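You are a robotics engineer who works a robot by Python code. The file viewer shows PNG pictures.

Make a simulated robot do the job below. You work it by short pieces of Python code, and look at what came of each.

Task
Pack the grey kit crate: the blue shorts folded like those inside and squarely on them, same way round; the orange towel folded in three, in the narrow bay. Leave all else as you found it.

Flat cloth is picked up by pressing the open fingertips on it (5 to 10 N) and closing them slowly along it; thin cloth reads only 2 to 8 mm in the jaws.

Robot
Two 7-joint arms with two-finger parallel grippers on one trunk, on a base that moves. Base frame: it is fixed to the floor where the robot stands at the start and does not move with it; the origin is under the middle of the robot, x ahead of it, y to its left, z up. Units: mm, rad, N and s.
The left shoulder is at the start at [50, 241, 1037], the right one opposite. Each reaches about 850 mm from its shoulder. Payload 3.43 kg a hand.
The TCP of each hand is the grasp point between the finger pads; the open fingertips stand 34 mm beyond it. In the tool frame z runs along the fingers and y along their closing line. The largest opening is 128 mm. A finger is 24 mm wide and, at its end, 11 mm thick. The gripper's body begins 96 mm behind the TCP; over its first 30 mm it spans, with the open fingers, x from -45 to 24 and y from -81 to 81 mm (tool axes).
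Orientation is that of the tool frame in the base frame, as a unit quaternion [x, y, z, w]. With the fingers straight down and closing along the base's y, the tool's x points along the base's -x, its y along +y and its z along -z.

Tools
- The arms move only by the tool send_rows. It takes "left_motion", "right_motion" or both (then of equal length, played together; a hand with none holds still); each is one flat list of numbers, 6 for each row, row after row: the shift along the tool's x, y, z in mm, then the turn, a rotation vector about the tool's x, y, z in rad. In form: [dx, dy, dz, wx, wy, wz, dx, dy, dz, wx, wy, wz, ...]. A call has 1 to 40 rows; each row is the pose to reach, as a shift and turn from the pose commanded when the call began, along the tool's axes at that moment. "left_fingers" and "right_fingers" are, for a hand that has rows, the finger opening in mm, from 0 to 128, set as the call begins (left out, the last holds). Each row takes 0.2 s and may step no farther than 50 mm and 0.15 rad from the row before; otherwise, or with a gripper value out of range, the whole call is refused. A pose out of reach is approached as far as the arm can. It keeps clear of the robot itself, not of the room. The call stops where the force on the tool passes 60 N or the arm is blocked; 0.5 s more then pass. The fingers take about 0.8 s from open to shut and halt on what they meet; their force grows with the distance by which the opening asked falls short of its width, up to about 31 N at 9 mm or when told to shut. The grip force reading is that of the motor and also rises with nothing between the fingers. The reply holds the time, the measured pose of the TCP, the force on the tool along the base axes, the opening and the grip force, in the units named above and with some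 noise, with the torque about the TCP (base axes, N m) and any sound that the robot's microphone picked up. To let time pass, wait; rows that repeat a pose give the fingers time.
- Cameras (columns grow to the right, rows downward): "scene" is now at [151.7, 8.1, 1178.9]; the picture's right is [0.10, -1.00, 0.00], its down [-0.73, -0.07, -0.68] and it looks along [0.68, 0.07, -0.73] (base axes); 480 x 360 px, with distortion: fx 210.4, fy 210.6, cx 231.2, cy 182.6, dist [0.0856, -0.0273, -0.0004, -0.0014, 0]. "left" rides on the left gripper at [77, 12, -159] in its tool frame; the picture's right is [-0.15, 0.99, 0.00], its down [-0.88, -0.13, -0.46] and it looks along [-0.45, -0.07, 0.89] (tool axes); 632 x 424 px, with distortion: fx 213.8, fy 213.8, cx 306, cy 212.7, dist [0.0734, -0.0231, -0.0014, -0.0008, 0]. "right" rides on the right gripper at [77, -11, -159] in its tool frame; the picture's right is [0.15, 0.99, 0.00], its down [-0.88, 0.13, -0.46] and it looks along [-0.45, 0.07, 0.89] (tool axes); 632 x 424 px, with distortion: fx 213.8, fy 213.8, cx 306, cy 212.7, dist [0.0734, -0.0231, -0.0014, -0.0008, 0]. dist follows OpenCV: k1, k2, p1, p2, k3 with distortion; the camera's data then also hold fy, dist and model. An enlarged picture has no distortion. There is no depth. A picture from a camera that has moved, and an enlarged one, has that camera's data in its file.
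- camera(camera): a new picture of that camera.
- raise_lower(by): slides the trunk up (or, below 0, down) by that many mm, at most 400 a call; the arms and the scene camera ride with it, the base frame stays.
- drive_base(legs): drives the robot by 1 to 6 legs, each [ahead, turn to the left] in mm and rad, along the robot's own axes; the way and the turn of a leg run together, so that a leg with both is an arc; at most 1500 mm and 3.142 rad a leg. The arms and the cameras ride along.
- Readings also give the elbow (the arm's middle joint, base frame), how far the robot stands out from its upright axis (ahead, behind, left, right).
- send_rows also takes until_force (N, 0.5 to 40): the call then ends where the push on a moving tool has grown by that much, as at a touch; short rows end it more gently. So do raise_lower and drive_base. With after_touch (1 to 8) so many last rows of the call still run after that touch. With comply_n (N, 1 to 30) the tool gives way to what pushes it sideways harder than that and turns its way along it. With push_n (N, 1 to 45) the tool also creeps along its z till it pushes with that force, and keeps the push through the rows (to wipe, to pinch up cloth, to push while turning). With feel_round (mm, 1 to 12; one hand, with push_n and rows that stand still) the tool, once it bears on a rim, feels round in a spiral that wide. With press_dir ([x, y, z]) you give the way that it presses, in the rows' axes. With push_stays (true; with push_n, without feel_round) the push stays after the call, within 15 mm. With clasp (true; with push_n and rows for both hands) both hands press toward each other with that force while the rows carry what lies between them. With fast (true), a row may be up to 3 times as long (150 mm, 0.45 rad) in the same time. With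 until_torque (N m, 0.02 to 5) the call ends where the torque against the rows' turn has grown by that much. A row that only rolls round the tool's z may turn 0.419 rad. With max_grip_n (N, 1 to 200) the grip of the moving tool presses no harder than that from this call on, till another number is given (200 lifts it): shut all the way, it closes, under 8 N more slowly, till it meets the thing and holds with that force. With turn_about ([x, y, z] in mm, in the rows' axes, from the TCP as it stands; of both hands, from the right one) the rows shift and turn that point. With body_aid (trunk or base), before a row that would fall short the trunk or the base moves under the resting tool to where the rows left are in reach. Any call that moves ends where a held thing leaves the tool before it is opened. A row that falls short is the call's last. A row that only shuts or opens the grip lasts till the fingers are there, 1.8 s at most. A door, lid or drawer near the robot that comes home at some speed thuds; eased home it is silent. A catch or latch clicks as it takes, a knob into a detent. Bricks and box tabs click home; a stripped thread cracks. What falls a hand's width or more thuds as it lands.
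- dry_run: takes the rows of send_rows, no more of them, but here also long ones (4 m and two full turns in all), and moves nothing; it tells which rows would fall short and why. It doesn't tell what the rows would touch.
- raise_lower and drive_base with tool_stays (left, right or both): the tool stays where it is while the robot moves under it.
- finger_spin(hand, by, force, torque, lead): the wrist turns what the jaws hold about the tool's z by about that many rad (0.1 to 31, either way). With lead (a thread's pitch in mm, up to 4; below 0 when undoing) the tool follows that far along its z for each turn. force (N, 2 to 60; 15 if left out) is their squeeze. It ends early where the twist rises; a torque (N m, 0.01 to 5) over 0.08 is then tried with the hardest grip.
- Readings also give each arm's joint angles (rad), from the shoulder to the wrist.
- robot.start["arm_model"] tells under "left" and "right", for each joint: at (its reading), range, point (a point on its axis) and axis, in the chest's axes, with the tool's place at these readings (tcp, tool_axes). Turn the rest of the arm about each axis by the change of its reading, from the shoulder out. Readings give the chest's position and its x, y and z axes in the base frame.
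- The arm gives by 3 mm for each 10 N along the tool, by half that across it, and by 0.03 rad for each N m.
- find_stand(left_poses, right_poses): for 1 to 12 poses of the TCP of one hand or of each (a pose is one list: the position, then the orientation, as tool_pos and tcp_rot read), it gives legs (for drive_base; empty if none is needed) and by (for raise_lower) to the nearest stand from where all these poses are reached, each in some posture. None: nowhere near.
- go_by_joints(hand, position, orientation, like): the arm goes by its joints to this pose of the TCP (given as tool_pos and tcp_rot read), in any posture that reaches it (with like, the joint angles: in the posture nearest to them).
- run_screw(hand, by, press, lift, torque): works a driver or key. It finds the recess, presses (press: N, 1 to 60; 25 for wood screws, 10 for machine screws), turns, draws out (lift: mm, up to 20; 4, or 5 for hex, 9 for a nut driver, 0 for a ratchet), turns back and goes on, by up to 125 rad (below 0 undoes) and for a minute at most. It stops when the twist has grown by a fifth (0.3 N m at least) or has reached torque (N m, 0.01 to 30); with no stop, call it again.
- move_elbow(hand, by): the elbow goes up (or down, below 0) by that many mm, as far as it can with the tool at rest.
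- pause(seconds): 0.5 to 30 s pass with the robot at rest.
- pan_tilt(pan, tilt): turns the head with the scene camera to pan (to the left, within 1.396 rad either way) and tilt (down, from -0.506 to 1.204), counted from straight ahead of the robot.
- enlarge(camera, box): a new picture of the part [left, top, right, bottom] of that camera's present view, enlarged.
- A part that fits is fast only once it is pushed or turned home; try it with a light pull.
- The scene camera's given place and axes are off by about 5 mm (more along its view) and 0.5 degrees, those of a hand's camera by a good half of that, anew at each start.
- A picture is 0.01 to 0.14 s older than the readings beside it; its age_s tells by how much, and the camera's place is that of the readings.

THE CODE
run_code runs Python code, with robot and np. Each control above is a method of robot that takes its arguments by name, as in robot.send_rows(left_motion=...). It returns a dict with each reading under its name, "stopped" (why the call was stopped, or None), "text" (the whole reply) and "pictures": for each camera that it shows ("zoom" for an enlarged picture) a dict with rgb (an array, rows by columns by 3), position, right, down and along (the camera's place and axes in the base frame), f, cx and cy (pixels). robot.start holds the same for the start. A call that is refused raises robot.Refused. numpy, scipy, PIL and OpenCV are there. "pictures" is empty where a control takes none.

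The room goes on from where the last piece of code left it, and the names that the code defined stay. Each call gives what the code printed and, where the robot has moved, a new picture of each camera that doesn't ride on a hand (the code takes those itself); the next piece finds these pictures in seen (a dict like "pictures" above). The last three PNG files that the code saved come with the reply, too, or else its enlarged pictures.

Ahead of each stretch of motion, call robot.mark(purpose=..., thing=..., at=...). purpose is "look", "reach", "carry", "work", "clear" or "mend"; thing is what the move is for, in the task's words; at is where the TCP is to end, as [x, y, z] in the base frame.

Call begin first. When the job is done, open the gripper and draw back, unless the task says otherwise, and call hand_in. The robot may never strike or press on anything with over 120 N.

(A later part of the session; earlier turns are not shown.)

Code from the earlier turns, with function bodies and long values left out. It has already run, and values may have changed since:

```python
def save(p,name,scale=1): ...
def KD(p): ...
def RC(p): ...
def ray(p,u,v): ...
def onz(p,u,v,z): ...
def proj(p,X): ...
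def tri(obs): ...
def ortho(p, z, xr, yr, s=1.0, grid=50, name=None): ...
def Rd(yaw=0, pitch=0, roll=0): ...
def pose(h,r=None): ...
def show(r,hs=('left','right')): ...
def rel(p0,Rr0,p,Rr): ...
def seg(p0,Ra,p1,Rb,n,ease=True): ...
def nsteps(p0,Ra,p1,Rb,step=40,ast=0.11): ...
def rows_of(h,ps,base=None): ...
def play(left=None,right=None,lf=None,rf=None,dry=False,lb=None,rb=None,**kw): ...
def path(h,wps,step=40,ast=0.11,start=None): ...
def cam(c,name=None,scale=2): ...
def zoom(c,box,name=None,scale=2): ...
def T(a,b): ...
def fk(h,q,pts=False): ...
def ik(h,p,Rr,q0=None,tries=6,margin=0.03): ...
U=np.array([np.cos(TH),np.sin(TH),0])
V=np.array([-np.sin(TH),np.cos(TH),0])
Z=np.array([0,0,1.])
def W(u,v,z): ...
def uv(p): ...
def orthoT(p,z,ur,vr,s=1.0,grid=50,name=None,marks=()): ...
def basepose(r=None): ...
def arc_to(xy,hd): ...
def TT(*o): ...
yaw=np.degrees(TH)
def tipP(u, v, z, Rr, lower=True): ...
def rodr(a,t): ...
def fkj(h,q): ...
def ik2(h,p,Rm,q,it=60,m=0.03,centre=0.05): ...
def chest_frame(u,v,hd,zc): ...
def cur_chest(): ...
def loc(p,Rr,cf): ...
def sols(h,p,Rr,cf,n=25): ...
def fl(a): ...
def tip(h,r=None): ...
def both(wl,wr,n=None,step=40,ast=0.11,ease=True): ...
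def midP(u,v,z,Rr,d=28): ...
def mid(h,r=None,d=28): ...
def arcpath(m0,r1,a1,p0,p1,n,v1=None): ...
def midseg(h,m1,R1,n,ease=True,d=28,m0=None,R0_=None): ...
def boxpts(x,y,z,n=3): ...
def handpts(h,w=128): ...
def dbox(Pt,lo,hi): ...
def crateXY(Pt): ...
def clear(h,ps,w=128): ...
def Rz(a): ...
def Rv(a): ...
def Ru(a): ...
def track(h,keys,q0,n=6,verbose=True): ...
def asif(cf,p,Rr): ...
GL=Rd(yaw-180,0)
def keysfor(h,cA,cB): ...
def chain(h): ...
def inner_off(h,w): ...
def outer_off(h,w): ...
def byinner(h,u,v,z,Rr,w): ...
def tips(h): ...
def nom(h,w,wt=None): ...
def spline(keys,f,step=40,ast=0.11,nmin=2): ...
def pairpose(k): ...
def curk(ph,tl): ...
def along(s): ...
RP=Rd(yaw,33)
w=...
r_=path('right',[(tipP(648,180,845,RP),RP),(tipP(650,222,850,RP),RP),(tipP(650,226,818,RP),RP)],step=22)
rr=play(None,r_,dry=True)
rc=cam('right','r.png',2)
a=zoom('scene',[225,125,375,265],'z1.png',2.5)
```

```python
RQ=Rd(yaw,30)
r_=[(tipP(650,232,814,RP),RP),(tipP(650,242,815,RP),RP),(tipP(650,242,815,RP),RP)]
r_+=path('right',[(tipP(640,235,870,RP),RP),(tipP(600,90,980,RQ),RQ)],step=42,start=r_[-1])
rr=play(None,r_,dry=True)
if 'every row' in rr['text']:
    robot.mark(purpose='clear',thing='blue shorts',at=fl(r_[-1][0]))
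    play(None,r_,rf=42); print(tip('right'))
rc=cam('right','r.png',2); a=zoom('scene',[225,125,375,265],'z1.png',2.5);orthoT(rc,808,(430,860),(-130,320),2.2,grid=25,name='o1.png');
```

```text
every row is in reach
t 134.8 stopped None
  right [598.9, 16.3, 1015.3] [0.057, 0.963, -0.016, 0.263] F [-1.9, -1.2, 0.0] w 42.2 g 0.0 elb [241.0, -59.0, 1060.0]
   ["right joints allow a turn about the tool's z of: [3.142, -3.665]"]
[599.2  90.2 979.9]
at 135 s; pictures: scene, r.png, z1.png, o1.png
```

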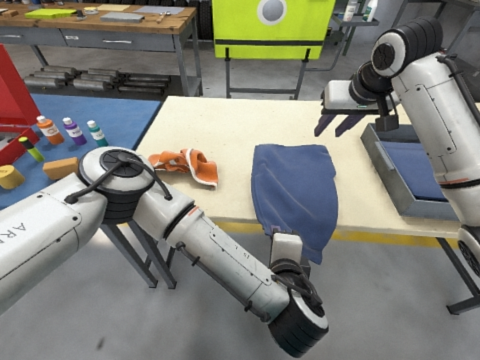

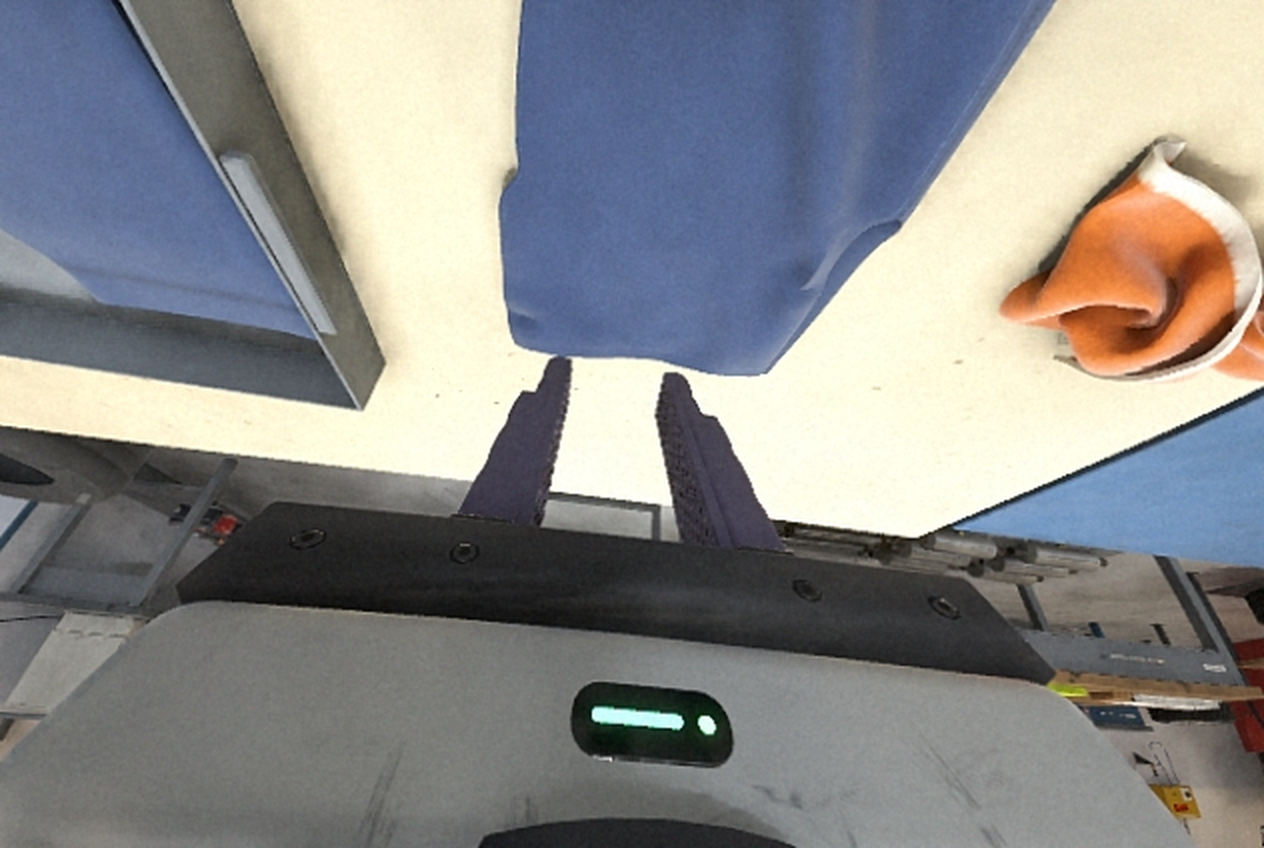

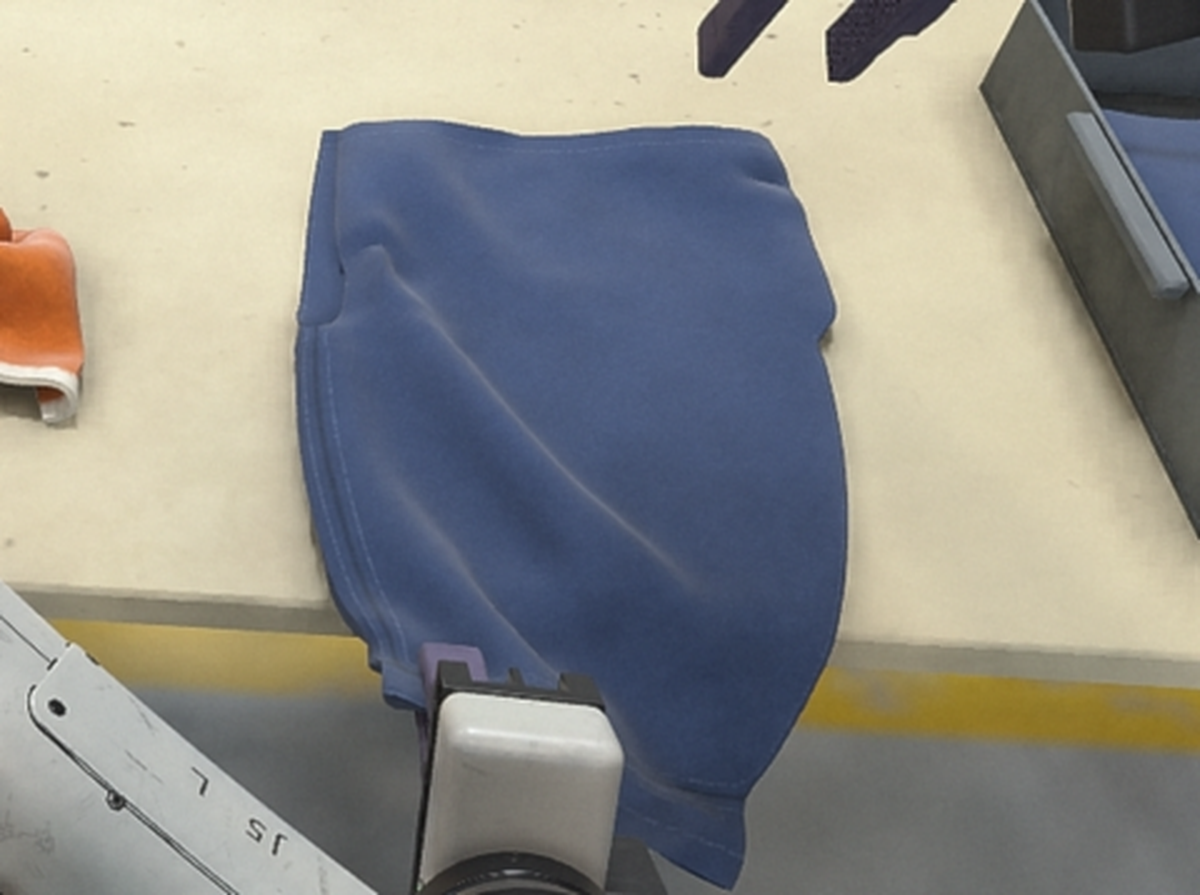

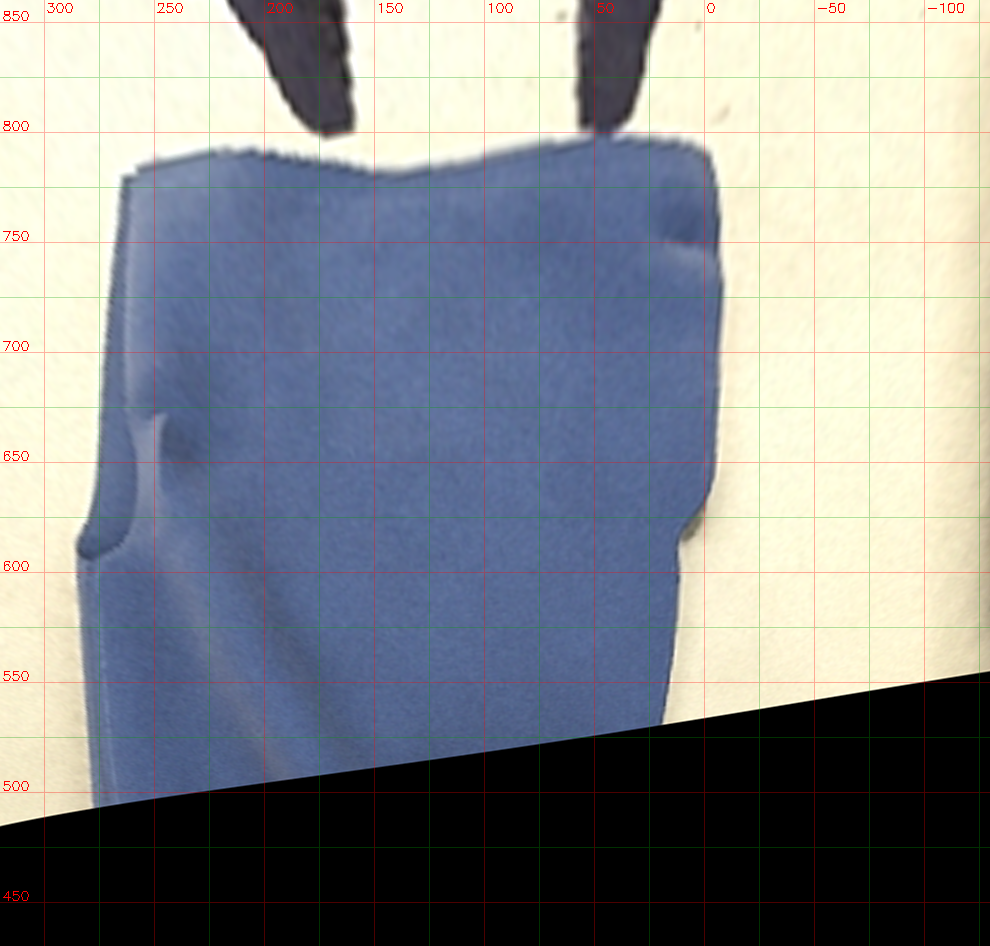

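```python
def RRof(ps_,ph,beta): return Rz(ps_)*Ru(-ph)*Rd(yaw,beta)
RG=RRof(90,95,52); print(RG.as_matrix().T@np.array([U,V,Z]).T)
pre=midP(350,125,775,RG)-95*RG.as_matrix()[:,2]
wp=[(W(400,-30,960),RRof(45,50,45)),(pre+W(10,-10,60),RRof(85,88,52)),(pre,RG)]
r_=path('right',wp,step=42,ast=0.12)
RLn=Rz(90)*Ru(-62)*GL
l=midseg('left',(380,258,830),RLn,len(r_))
print(len(r_)); clear('right',r_,110); clear('left',l,8)
rr=play(l,r_,dry=True)
if 'every row' in rr['text']:
    robot.mark(purpose='reach',thing='blue shorts',at=fl(midP(350,125,775,RG)))
    play(l,r_,rf=110); print(mid('left'),mid('right'))
    rc=cam('right','r.png',2); a=zoom('scene',[225,185,365,290],'z1.png',2.5); lc=cam('left','l.png',1.5)
```

```text
[[ 0.79 -0.62  0.07]
 [ 0.09 -0.   -1.  ]
 [ 0.61  0.79  0.05]]
22
right clear (table,crate) {'cam': (174, 229), 'body': (195, 223), 'wrist': (228, 278), 'fing': (80, 142)}
left clear (table,crate) {'cam': (239, 496), 'body': (188, 378), 'wrist': (256, 431), 'fing': (59, 367)}
every row is in reach
t 139.7 stopped None
  left [384.2, 211.7, 843.5] [0.643, 0.567, 0.339, 0.387] F [-1.6, 0.4, -0.3] w 7.8 g 21.4 elb [339.0, 454.0, 1089.0]
  right [275.5, -4.8, 770.6] [-0.645, 0.244, -0.299, 0.66] F [-2.3, -5.5, -1.3] w 109.4 g 0.2 elb [-35.0, -193.0, 1022.0]
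   ["left joints allow a turn about the tool's z of: [1.047, -3.316]", "right joints allow a turn about the tool's z of: [1.396, -4.887]"]
[379.8 257.4 830.3] [291.2  51.3 772. ]
at 140 s; pictures: scene, r.png, z1.png, l.png
```

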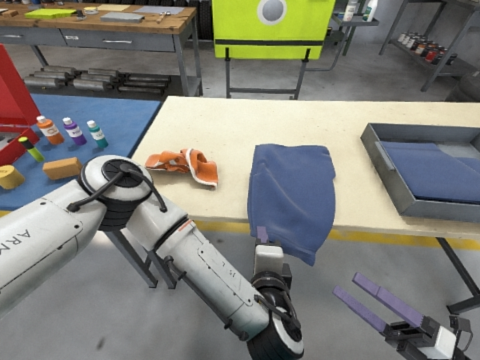

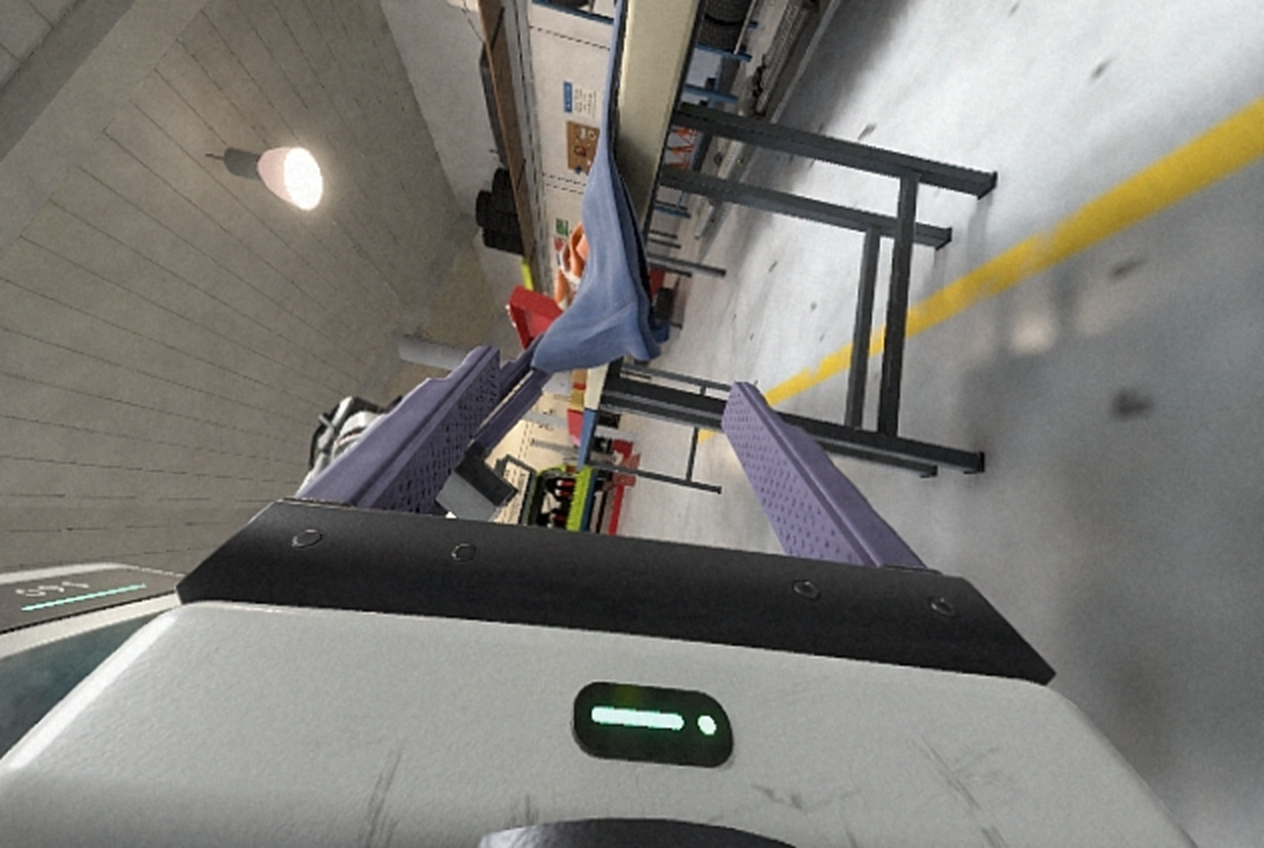

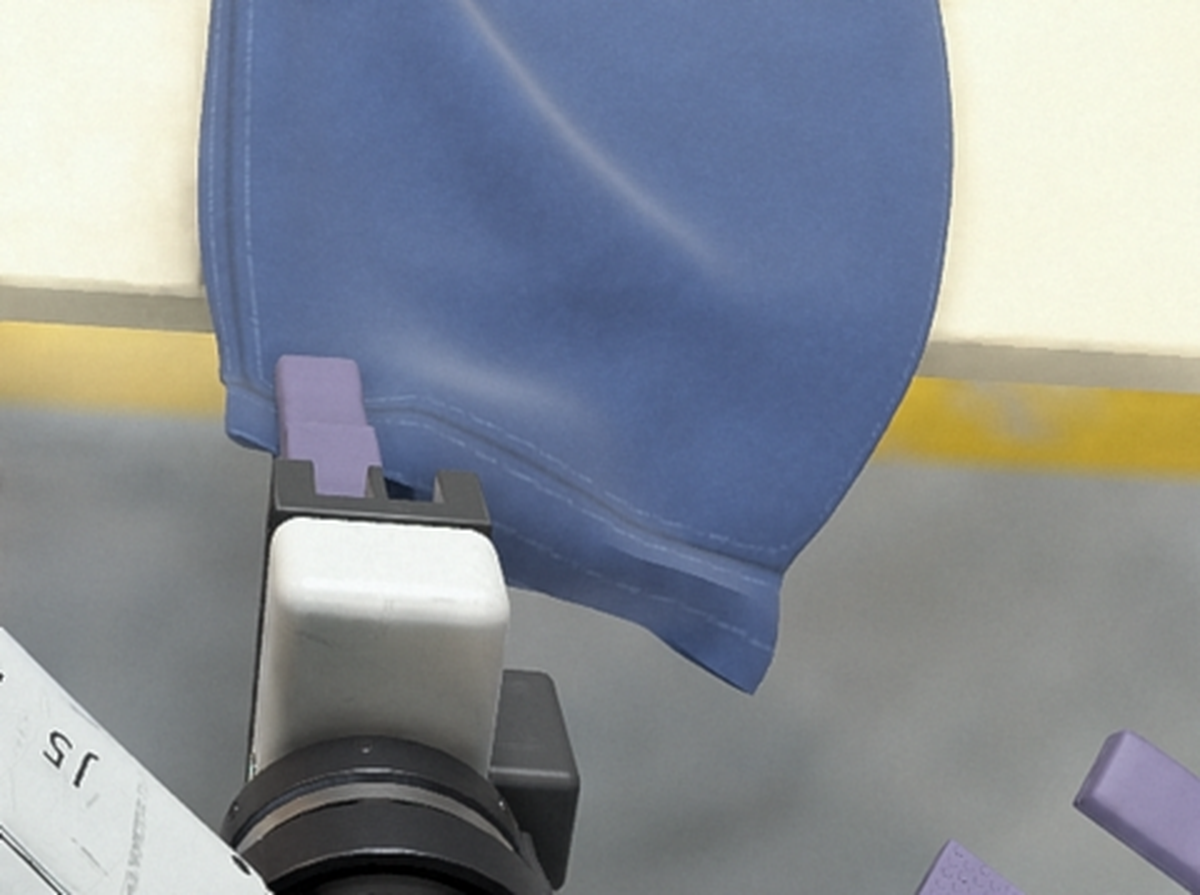

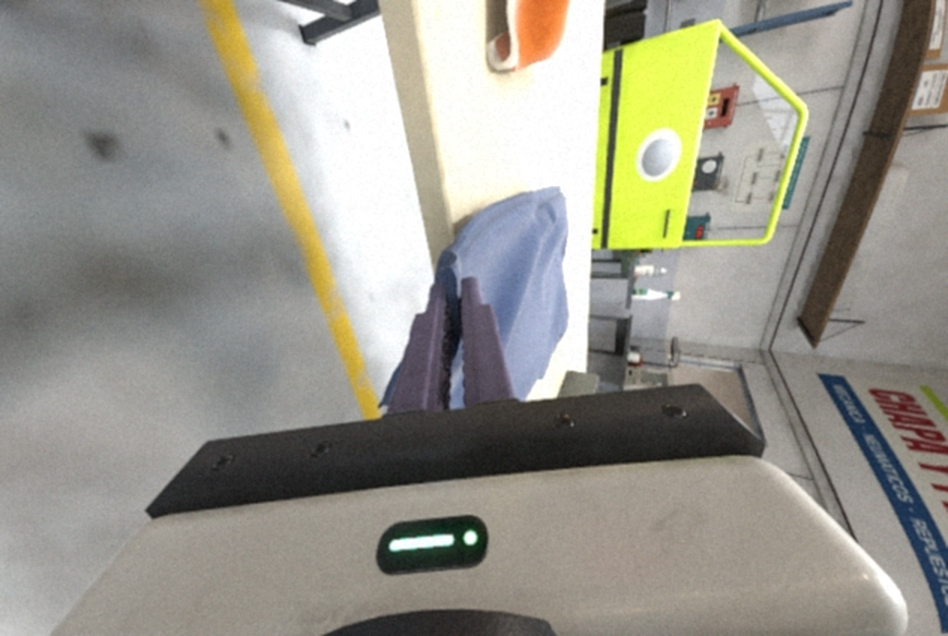

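```python
zq=zoom('right',[255,90,365,200],'z2.png',2)
print('top corner',TT((a,753,693,2.5),(rc,658,354,2)))
print('top seam',TT((a,782,570,2.5),(rc,645,303,2)))
```

```text
top corner (array([336.1, 110.9, 745.6]), [2.6, 2.6])
top seam (array([366.5, 101.8, 762.3]), [1.0, 1.0])
at 140 s; pictures: z2.png
```

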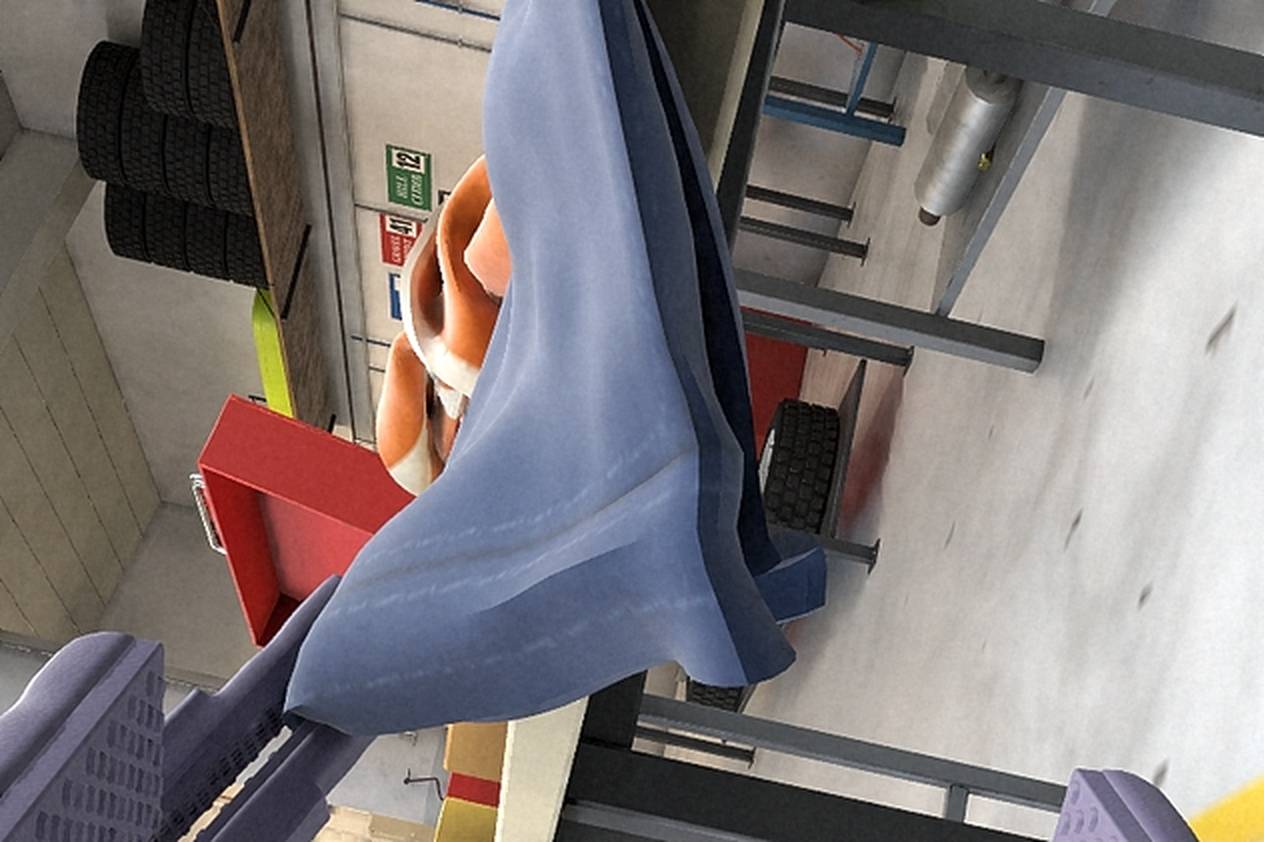

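```python
wp=[(midP(385,85,767,RG),RG),(midP(408,138,768,RG),RG),(midP(406,140,820,RG),RG),(midP(364,137,845,RG),RG)]
r_=path('right',wp,step=26)
clear('right',r_,110)
rr=play(None,r_,dry=True)
if 'every row' in rr['text']:
    robot.mark(purpose='reach',thing='blue shorts',at=fl(r_[-1][0]))
    play(None,r_); print(mid('right'))
    zoom('right',[230,110,410,240],'r.png',2); a=zoom('scene',[225,185,365,290],'z1.png',2.5)
```

```text
right clear (table,crate) {'cam': (58, 136), 'body': (85, 200), 'wrist': (112, 196), 'fing': (13, 216)}
every row is in reach
t 142.5 stopped None
  right [358.5, 71.1, 843.7] [-0.644, 0.241, -0.303, 0.66] F [-2.4, -6.5, -2.3] w 109.4 g 0.3 elb [16.0, -207.0, 1049.0]
   ["right joints allow a turn about the tool's z of: [1.396, -4.887]"]
[364.2 136.9 845.2]
at 142 s; pictures: scene, r.png, z1.png
```

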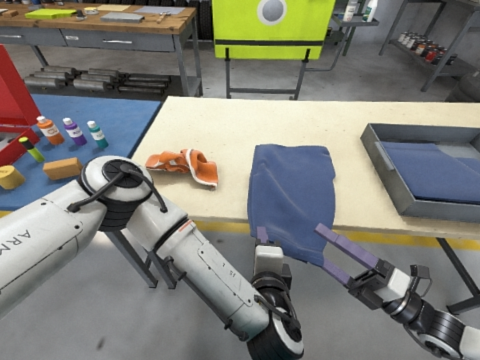

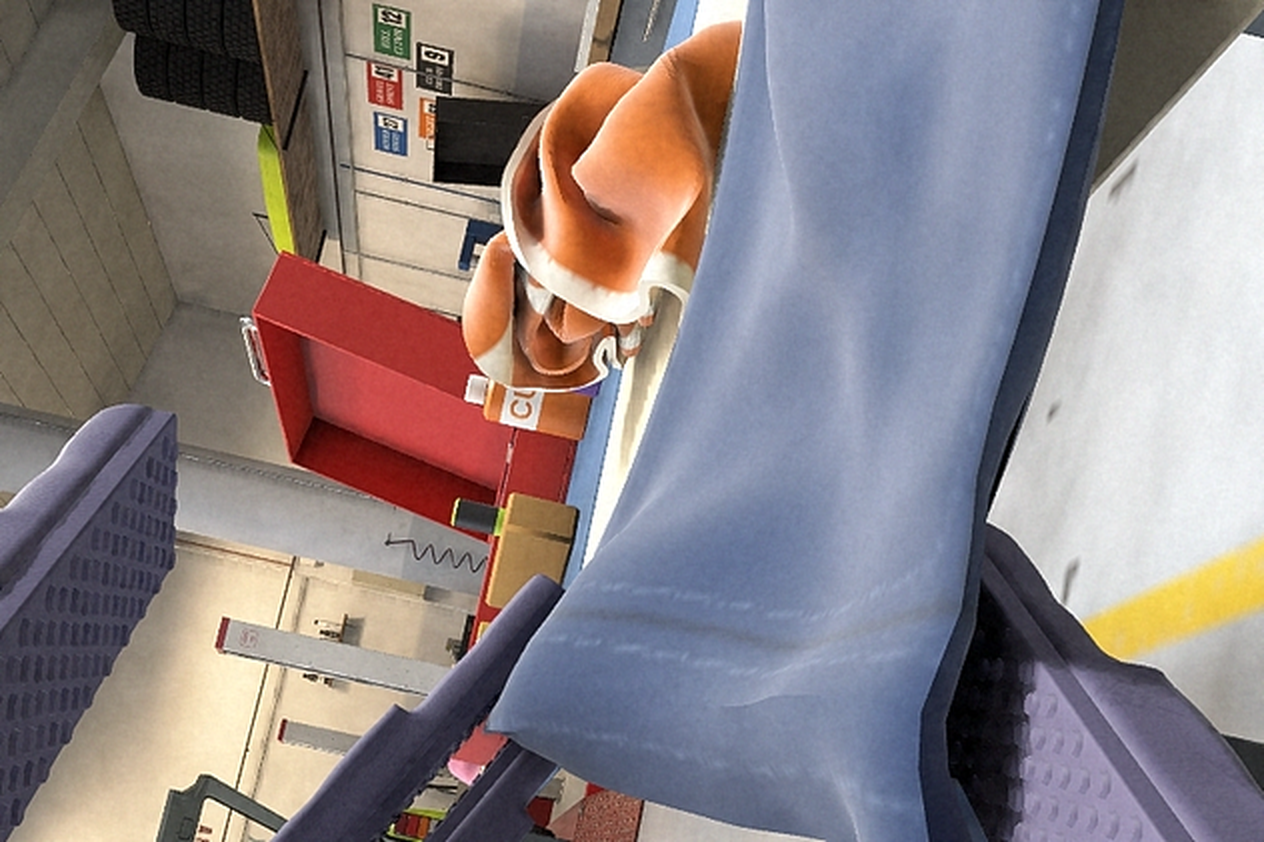

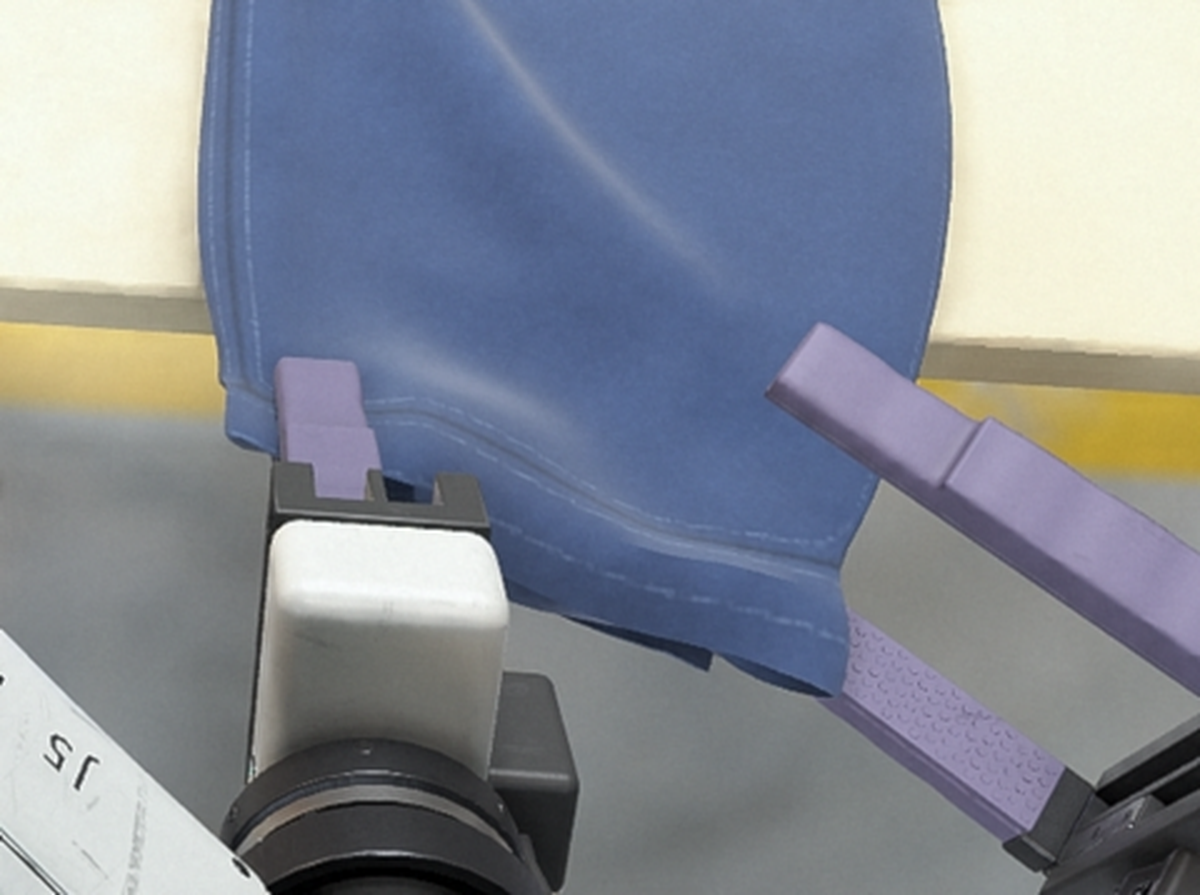

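```python
print(uv(onz(a,710/2.5,668/2.5,785)),uv(onz(a,835/2.5,696/2.5,795)))
robot.mark(purpose='reach',thing='blue shorts',at=fl(midP(368,172,815,RG)))
play(None,path('right',[(midP(366,150,835,RG),RG),(midP(368,172,836,RG),RG)],step=20))
a=zoom('scene',[225,185,365,290],'z0.png',2.5)
play(None,[(midP(368,172,z,RG),RG) for z in (828,820,815,815,815)],rf=0)
zoom('right',[230,110,410,240],'r.png',2); a=zoom('scene',[225,185,365,290],'z1.png',2.5)
```

```text
[323.8 137.1 785. ] [313.8 105.4 795. ]
t 143.5 stopped None
  right [365.9, 105.3, 834.5] [-0.645, 0.242, -0.299, 0.66] F [-3.6, -7.4, -1.0] w 109.4 g 0.1 elb [26.0, -195.0, 1029.0]
   ["right joints allow a turn about the tool's z of: [1.571, -4.887]"]
t 144.6 stopped None
  right [366.9, 105.6, 812.6] [-0.644, 0.24, -0.302, 0.66] F [-1.5, -5.8, -0.2] w 5.2 g 31.0 elb [32.0, -186.0, 1015.0]
   ["right joints allow a turn about the tool's z of: [1.571, -4.712]"]
at 145 s; pictures: scene, z0.png, r.png, z1.png
```

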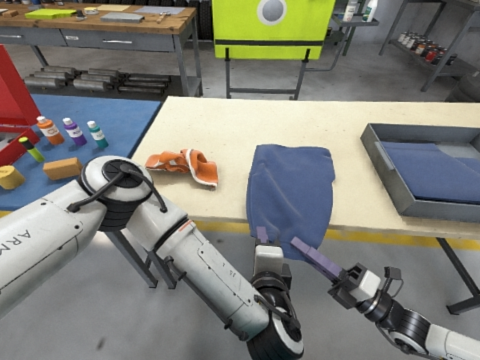

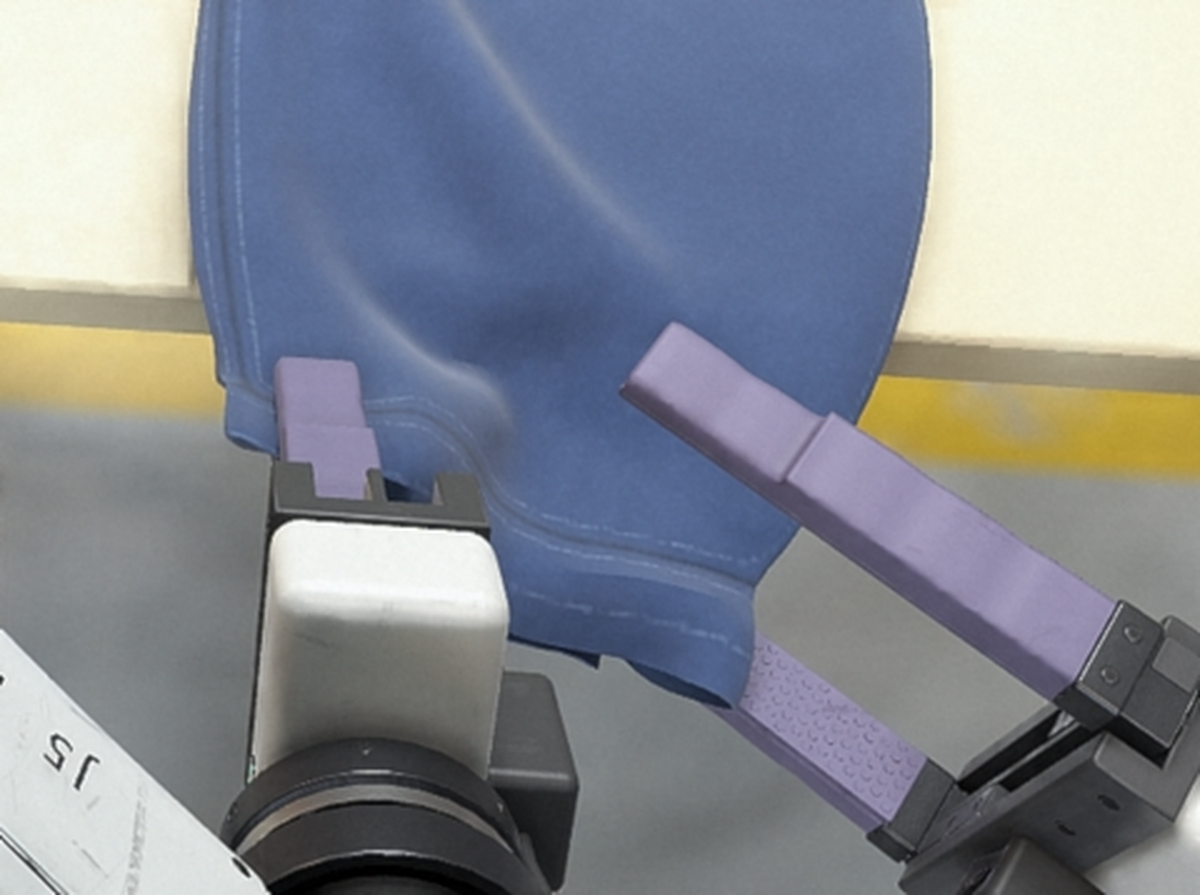

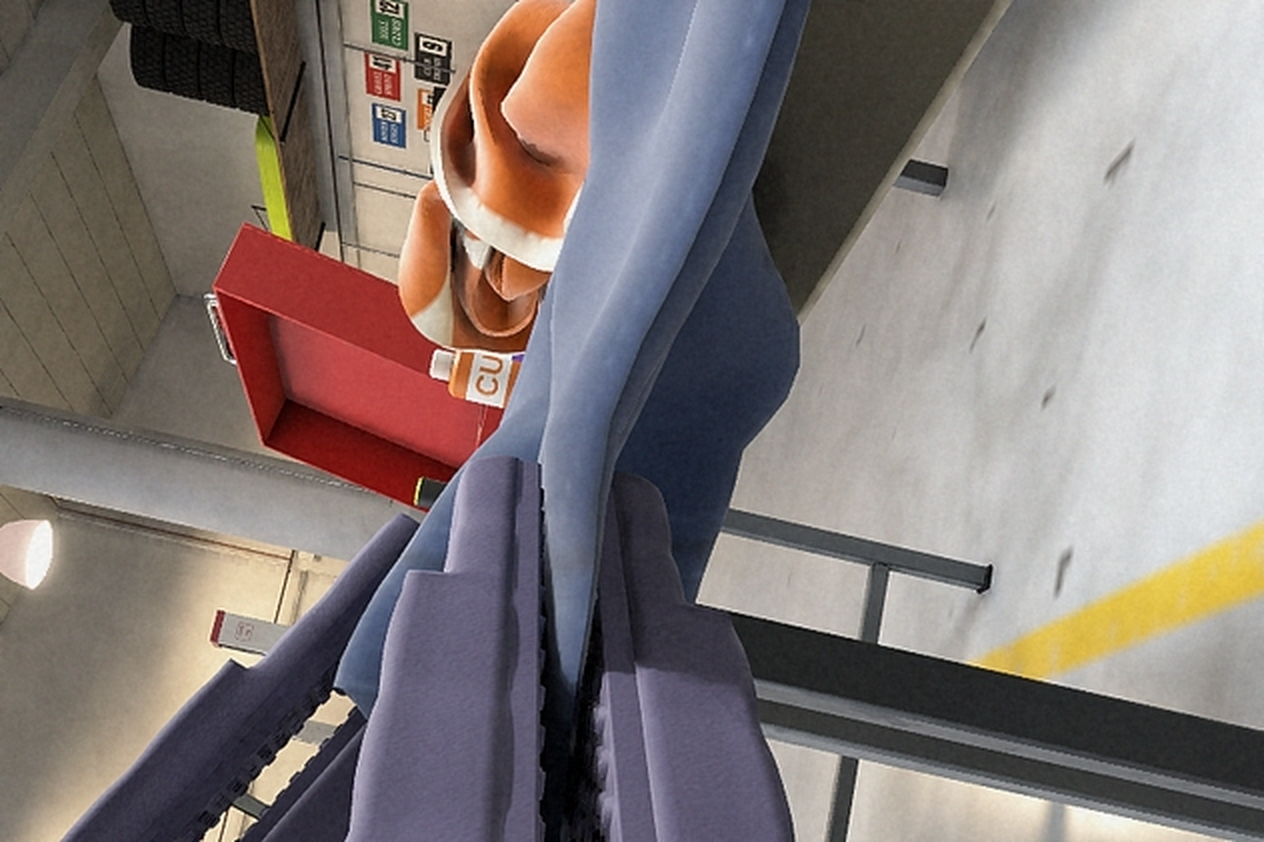

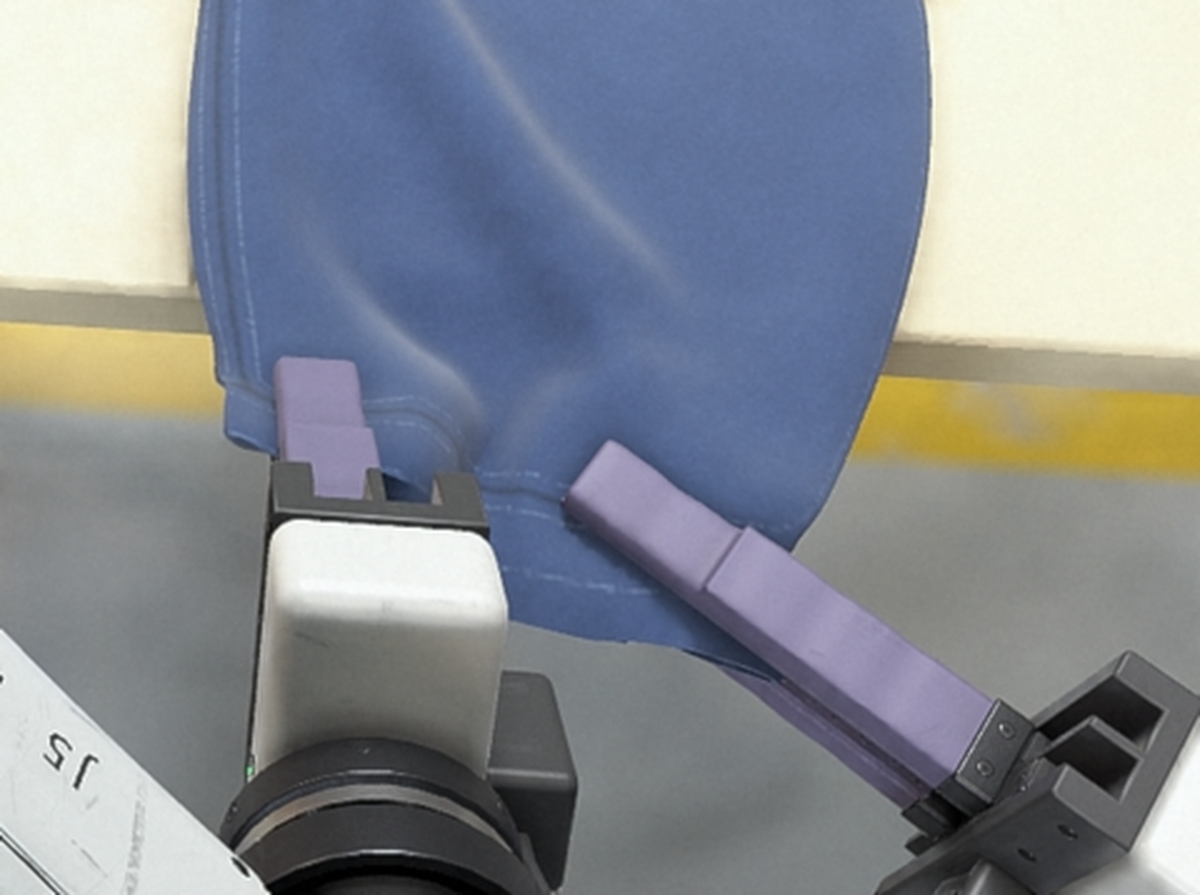

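```python
def pair2(k):
    u,v,z,phL,phR,ps_=k; c=W(u,v,z); B=Rz(ps_)
    Rl=B*Rz(90)*Ru(-phL)*GL; Rr=B*RRof(95,phR,52)
    return [(c+B.apply(W(-2,54,0))-28*Rl.as_matrix()[:,2],Rl),(c+B.apply(W(2,-54,0))-28*Rr.as_matrix()[:,2],Rr)]
robot.mark(purpose='work',thing='blue shorts',at=fl(W(290,290,990)))
j0=(374,204,826,62,88,0)
l,r_=both(*pair2(j0),n=2); play(l,r_)
show(robot.drive_base(legs=[[-80,0]])); c=(mid('left')+mid('right'))/2; print(c)
j1=(c[0],c[1],c[2],62,88,0); j2=(296,232,975,48,70,0)
l,r_=spline([j1,j2],pair2,step=24)
rr=play(l,r_,dry=True)
if 'every row' in rr['text']:
    play(l,r_); print(mid('left'),mid('right'))
s_=cam('scene','s.png');lc=cam('left','l.png',1.5);rc=cam('right','r.png',1.5);
```

```text
t 145.5 stopped None
  left [376.4, 212.9, 839.4] [0.643, 0.567, 0.34, 0.386] F [1.8, 0.7, 0.8] w 7.8 g 21.9 elb [336.0, 452.0, 1084.0]
  right [374.1, 80.0, 826.8] [0.667, -0.256, 0.231, -0.66] F [-3.3, -5.4, -0.2] w 5.2 g 31.5 elb [41.0, -203.0, 1048.9]
   ["left joints allow a turn about the tool's z of: [0.873, -3.316]", "right joints allow a turn about the tool's z of: [1.222, -5.061]"]
t 146.8 stopped None
  left [296.8, 225.2, 839.4] [0.643, 0.567, 0.34, 0.386] F [-0.5, 1.6, 1.5] w 7.8 g 21.7 elb [256.0, 464.0, 1084.0]
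  right [293.7, 92.1, 826.9] [0.667, -0.256, 0.231, -0.661] F [-1.7, -4.9, -2.4] w 5.2 g 31.3 elb [-39.0, -191.0, 1048.0]
[293.4  205.6  826.25]
every row is in reach
t 149.1 stopped None
  left [305.8, 250.1, 993.8] [0.685, 0.603, 0.269, 0.307] F [-2.6, 1.4, -1.5] w 7.8 g 22.1 elb [286.0, 523.0, 1212.0]
  right [300.1, 118.5, 980.7] [0.692, -0.354, 0.124, -0.617] F [-2.4, -5.7, -2.3] w 5.2 g 30.6 elb [-63.0, -225.0, 1155.0]
   ["left joints allow a turn about the tool's z of: [3.84, -2.793]", "right joints allow a turn about the tool's z of: [0.873, -5.585]"]
[293.4 285.9 975.1] [297.4 178.1 974.9]
at 151 s; pictures: scene, s.png, l.png, r.png
```

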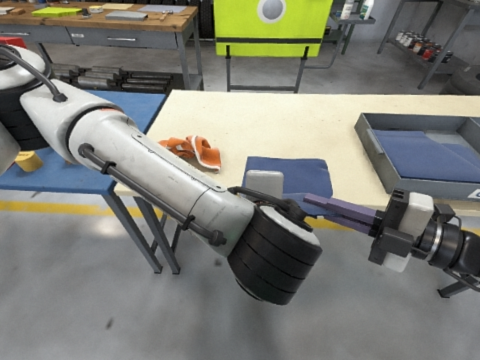

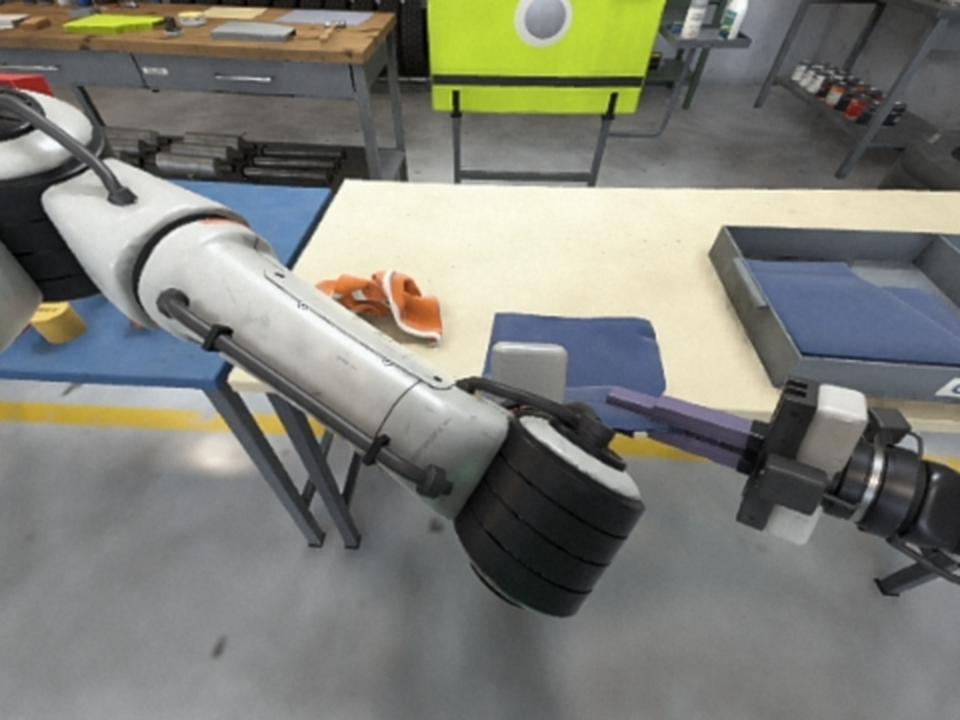

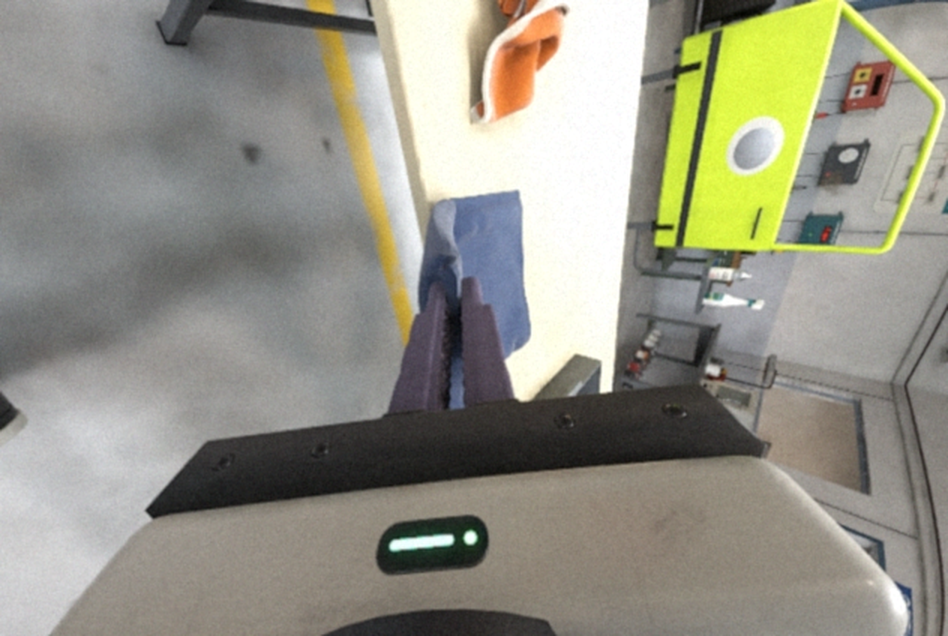

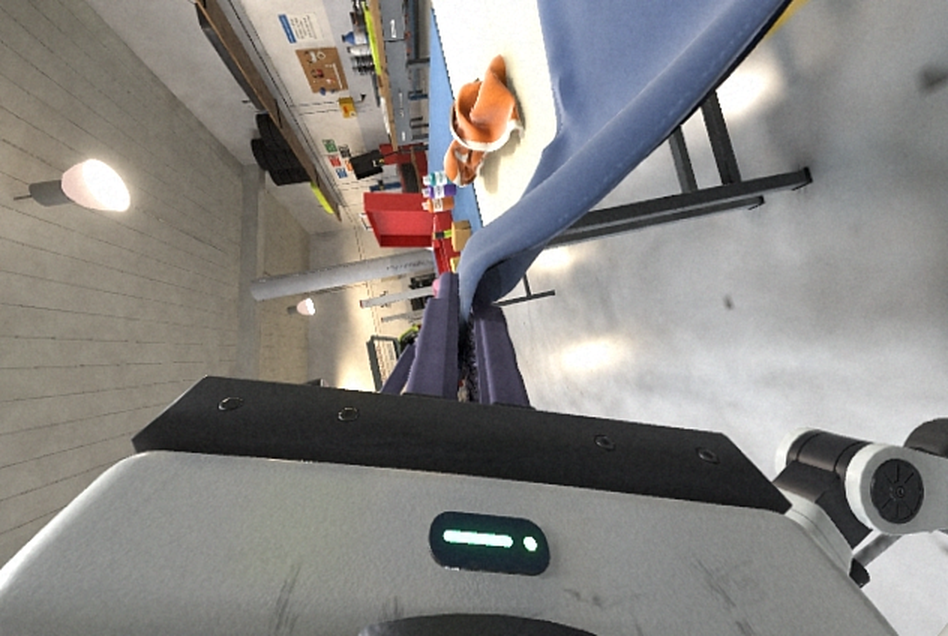

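```python
a=zoom('scene',[225,140,345,230],'z1.png',2.5)
orthoT(a,806,(380,700),(-30,400),2.5,grid=25,name='o1.png');orthoT(lc,806,(380,700),(-30,400),2.5,grid=25,name='o2.png');
```

```text
at 153 s; pictures: z1.png, o1.png, o2.png
```

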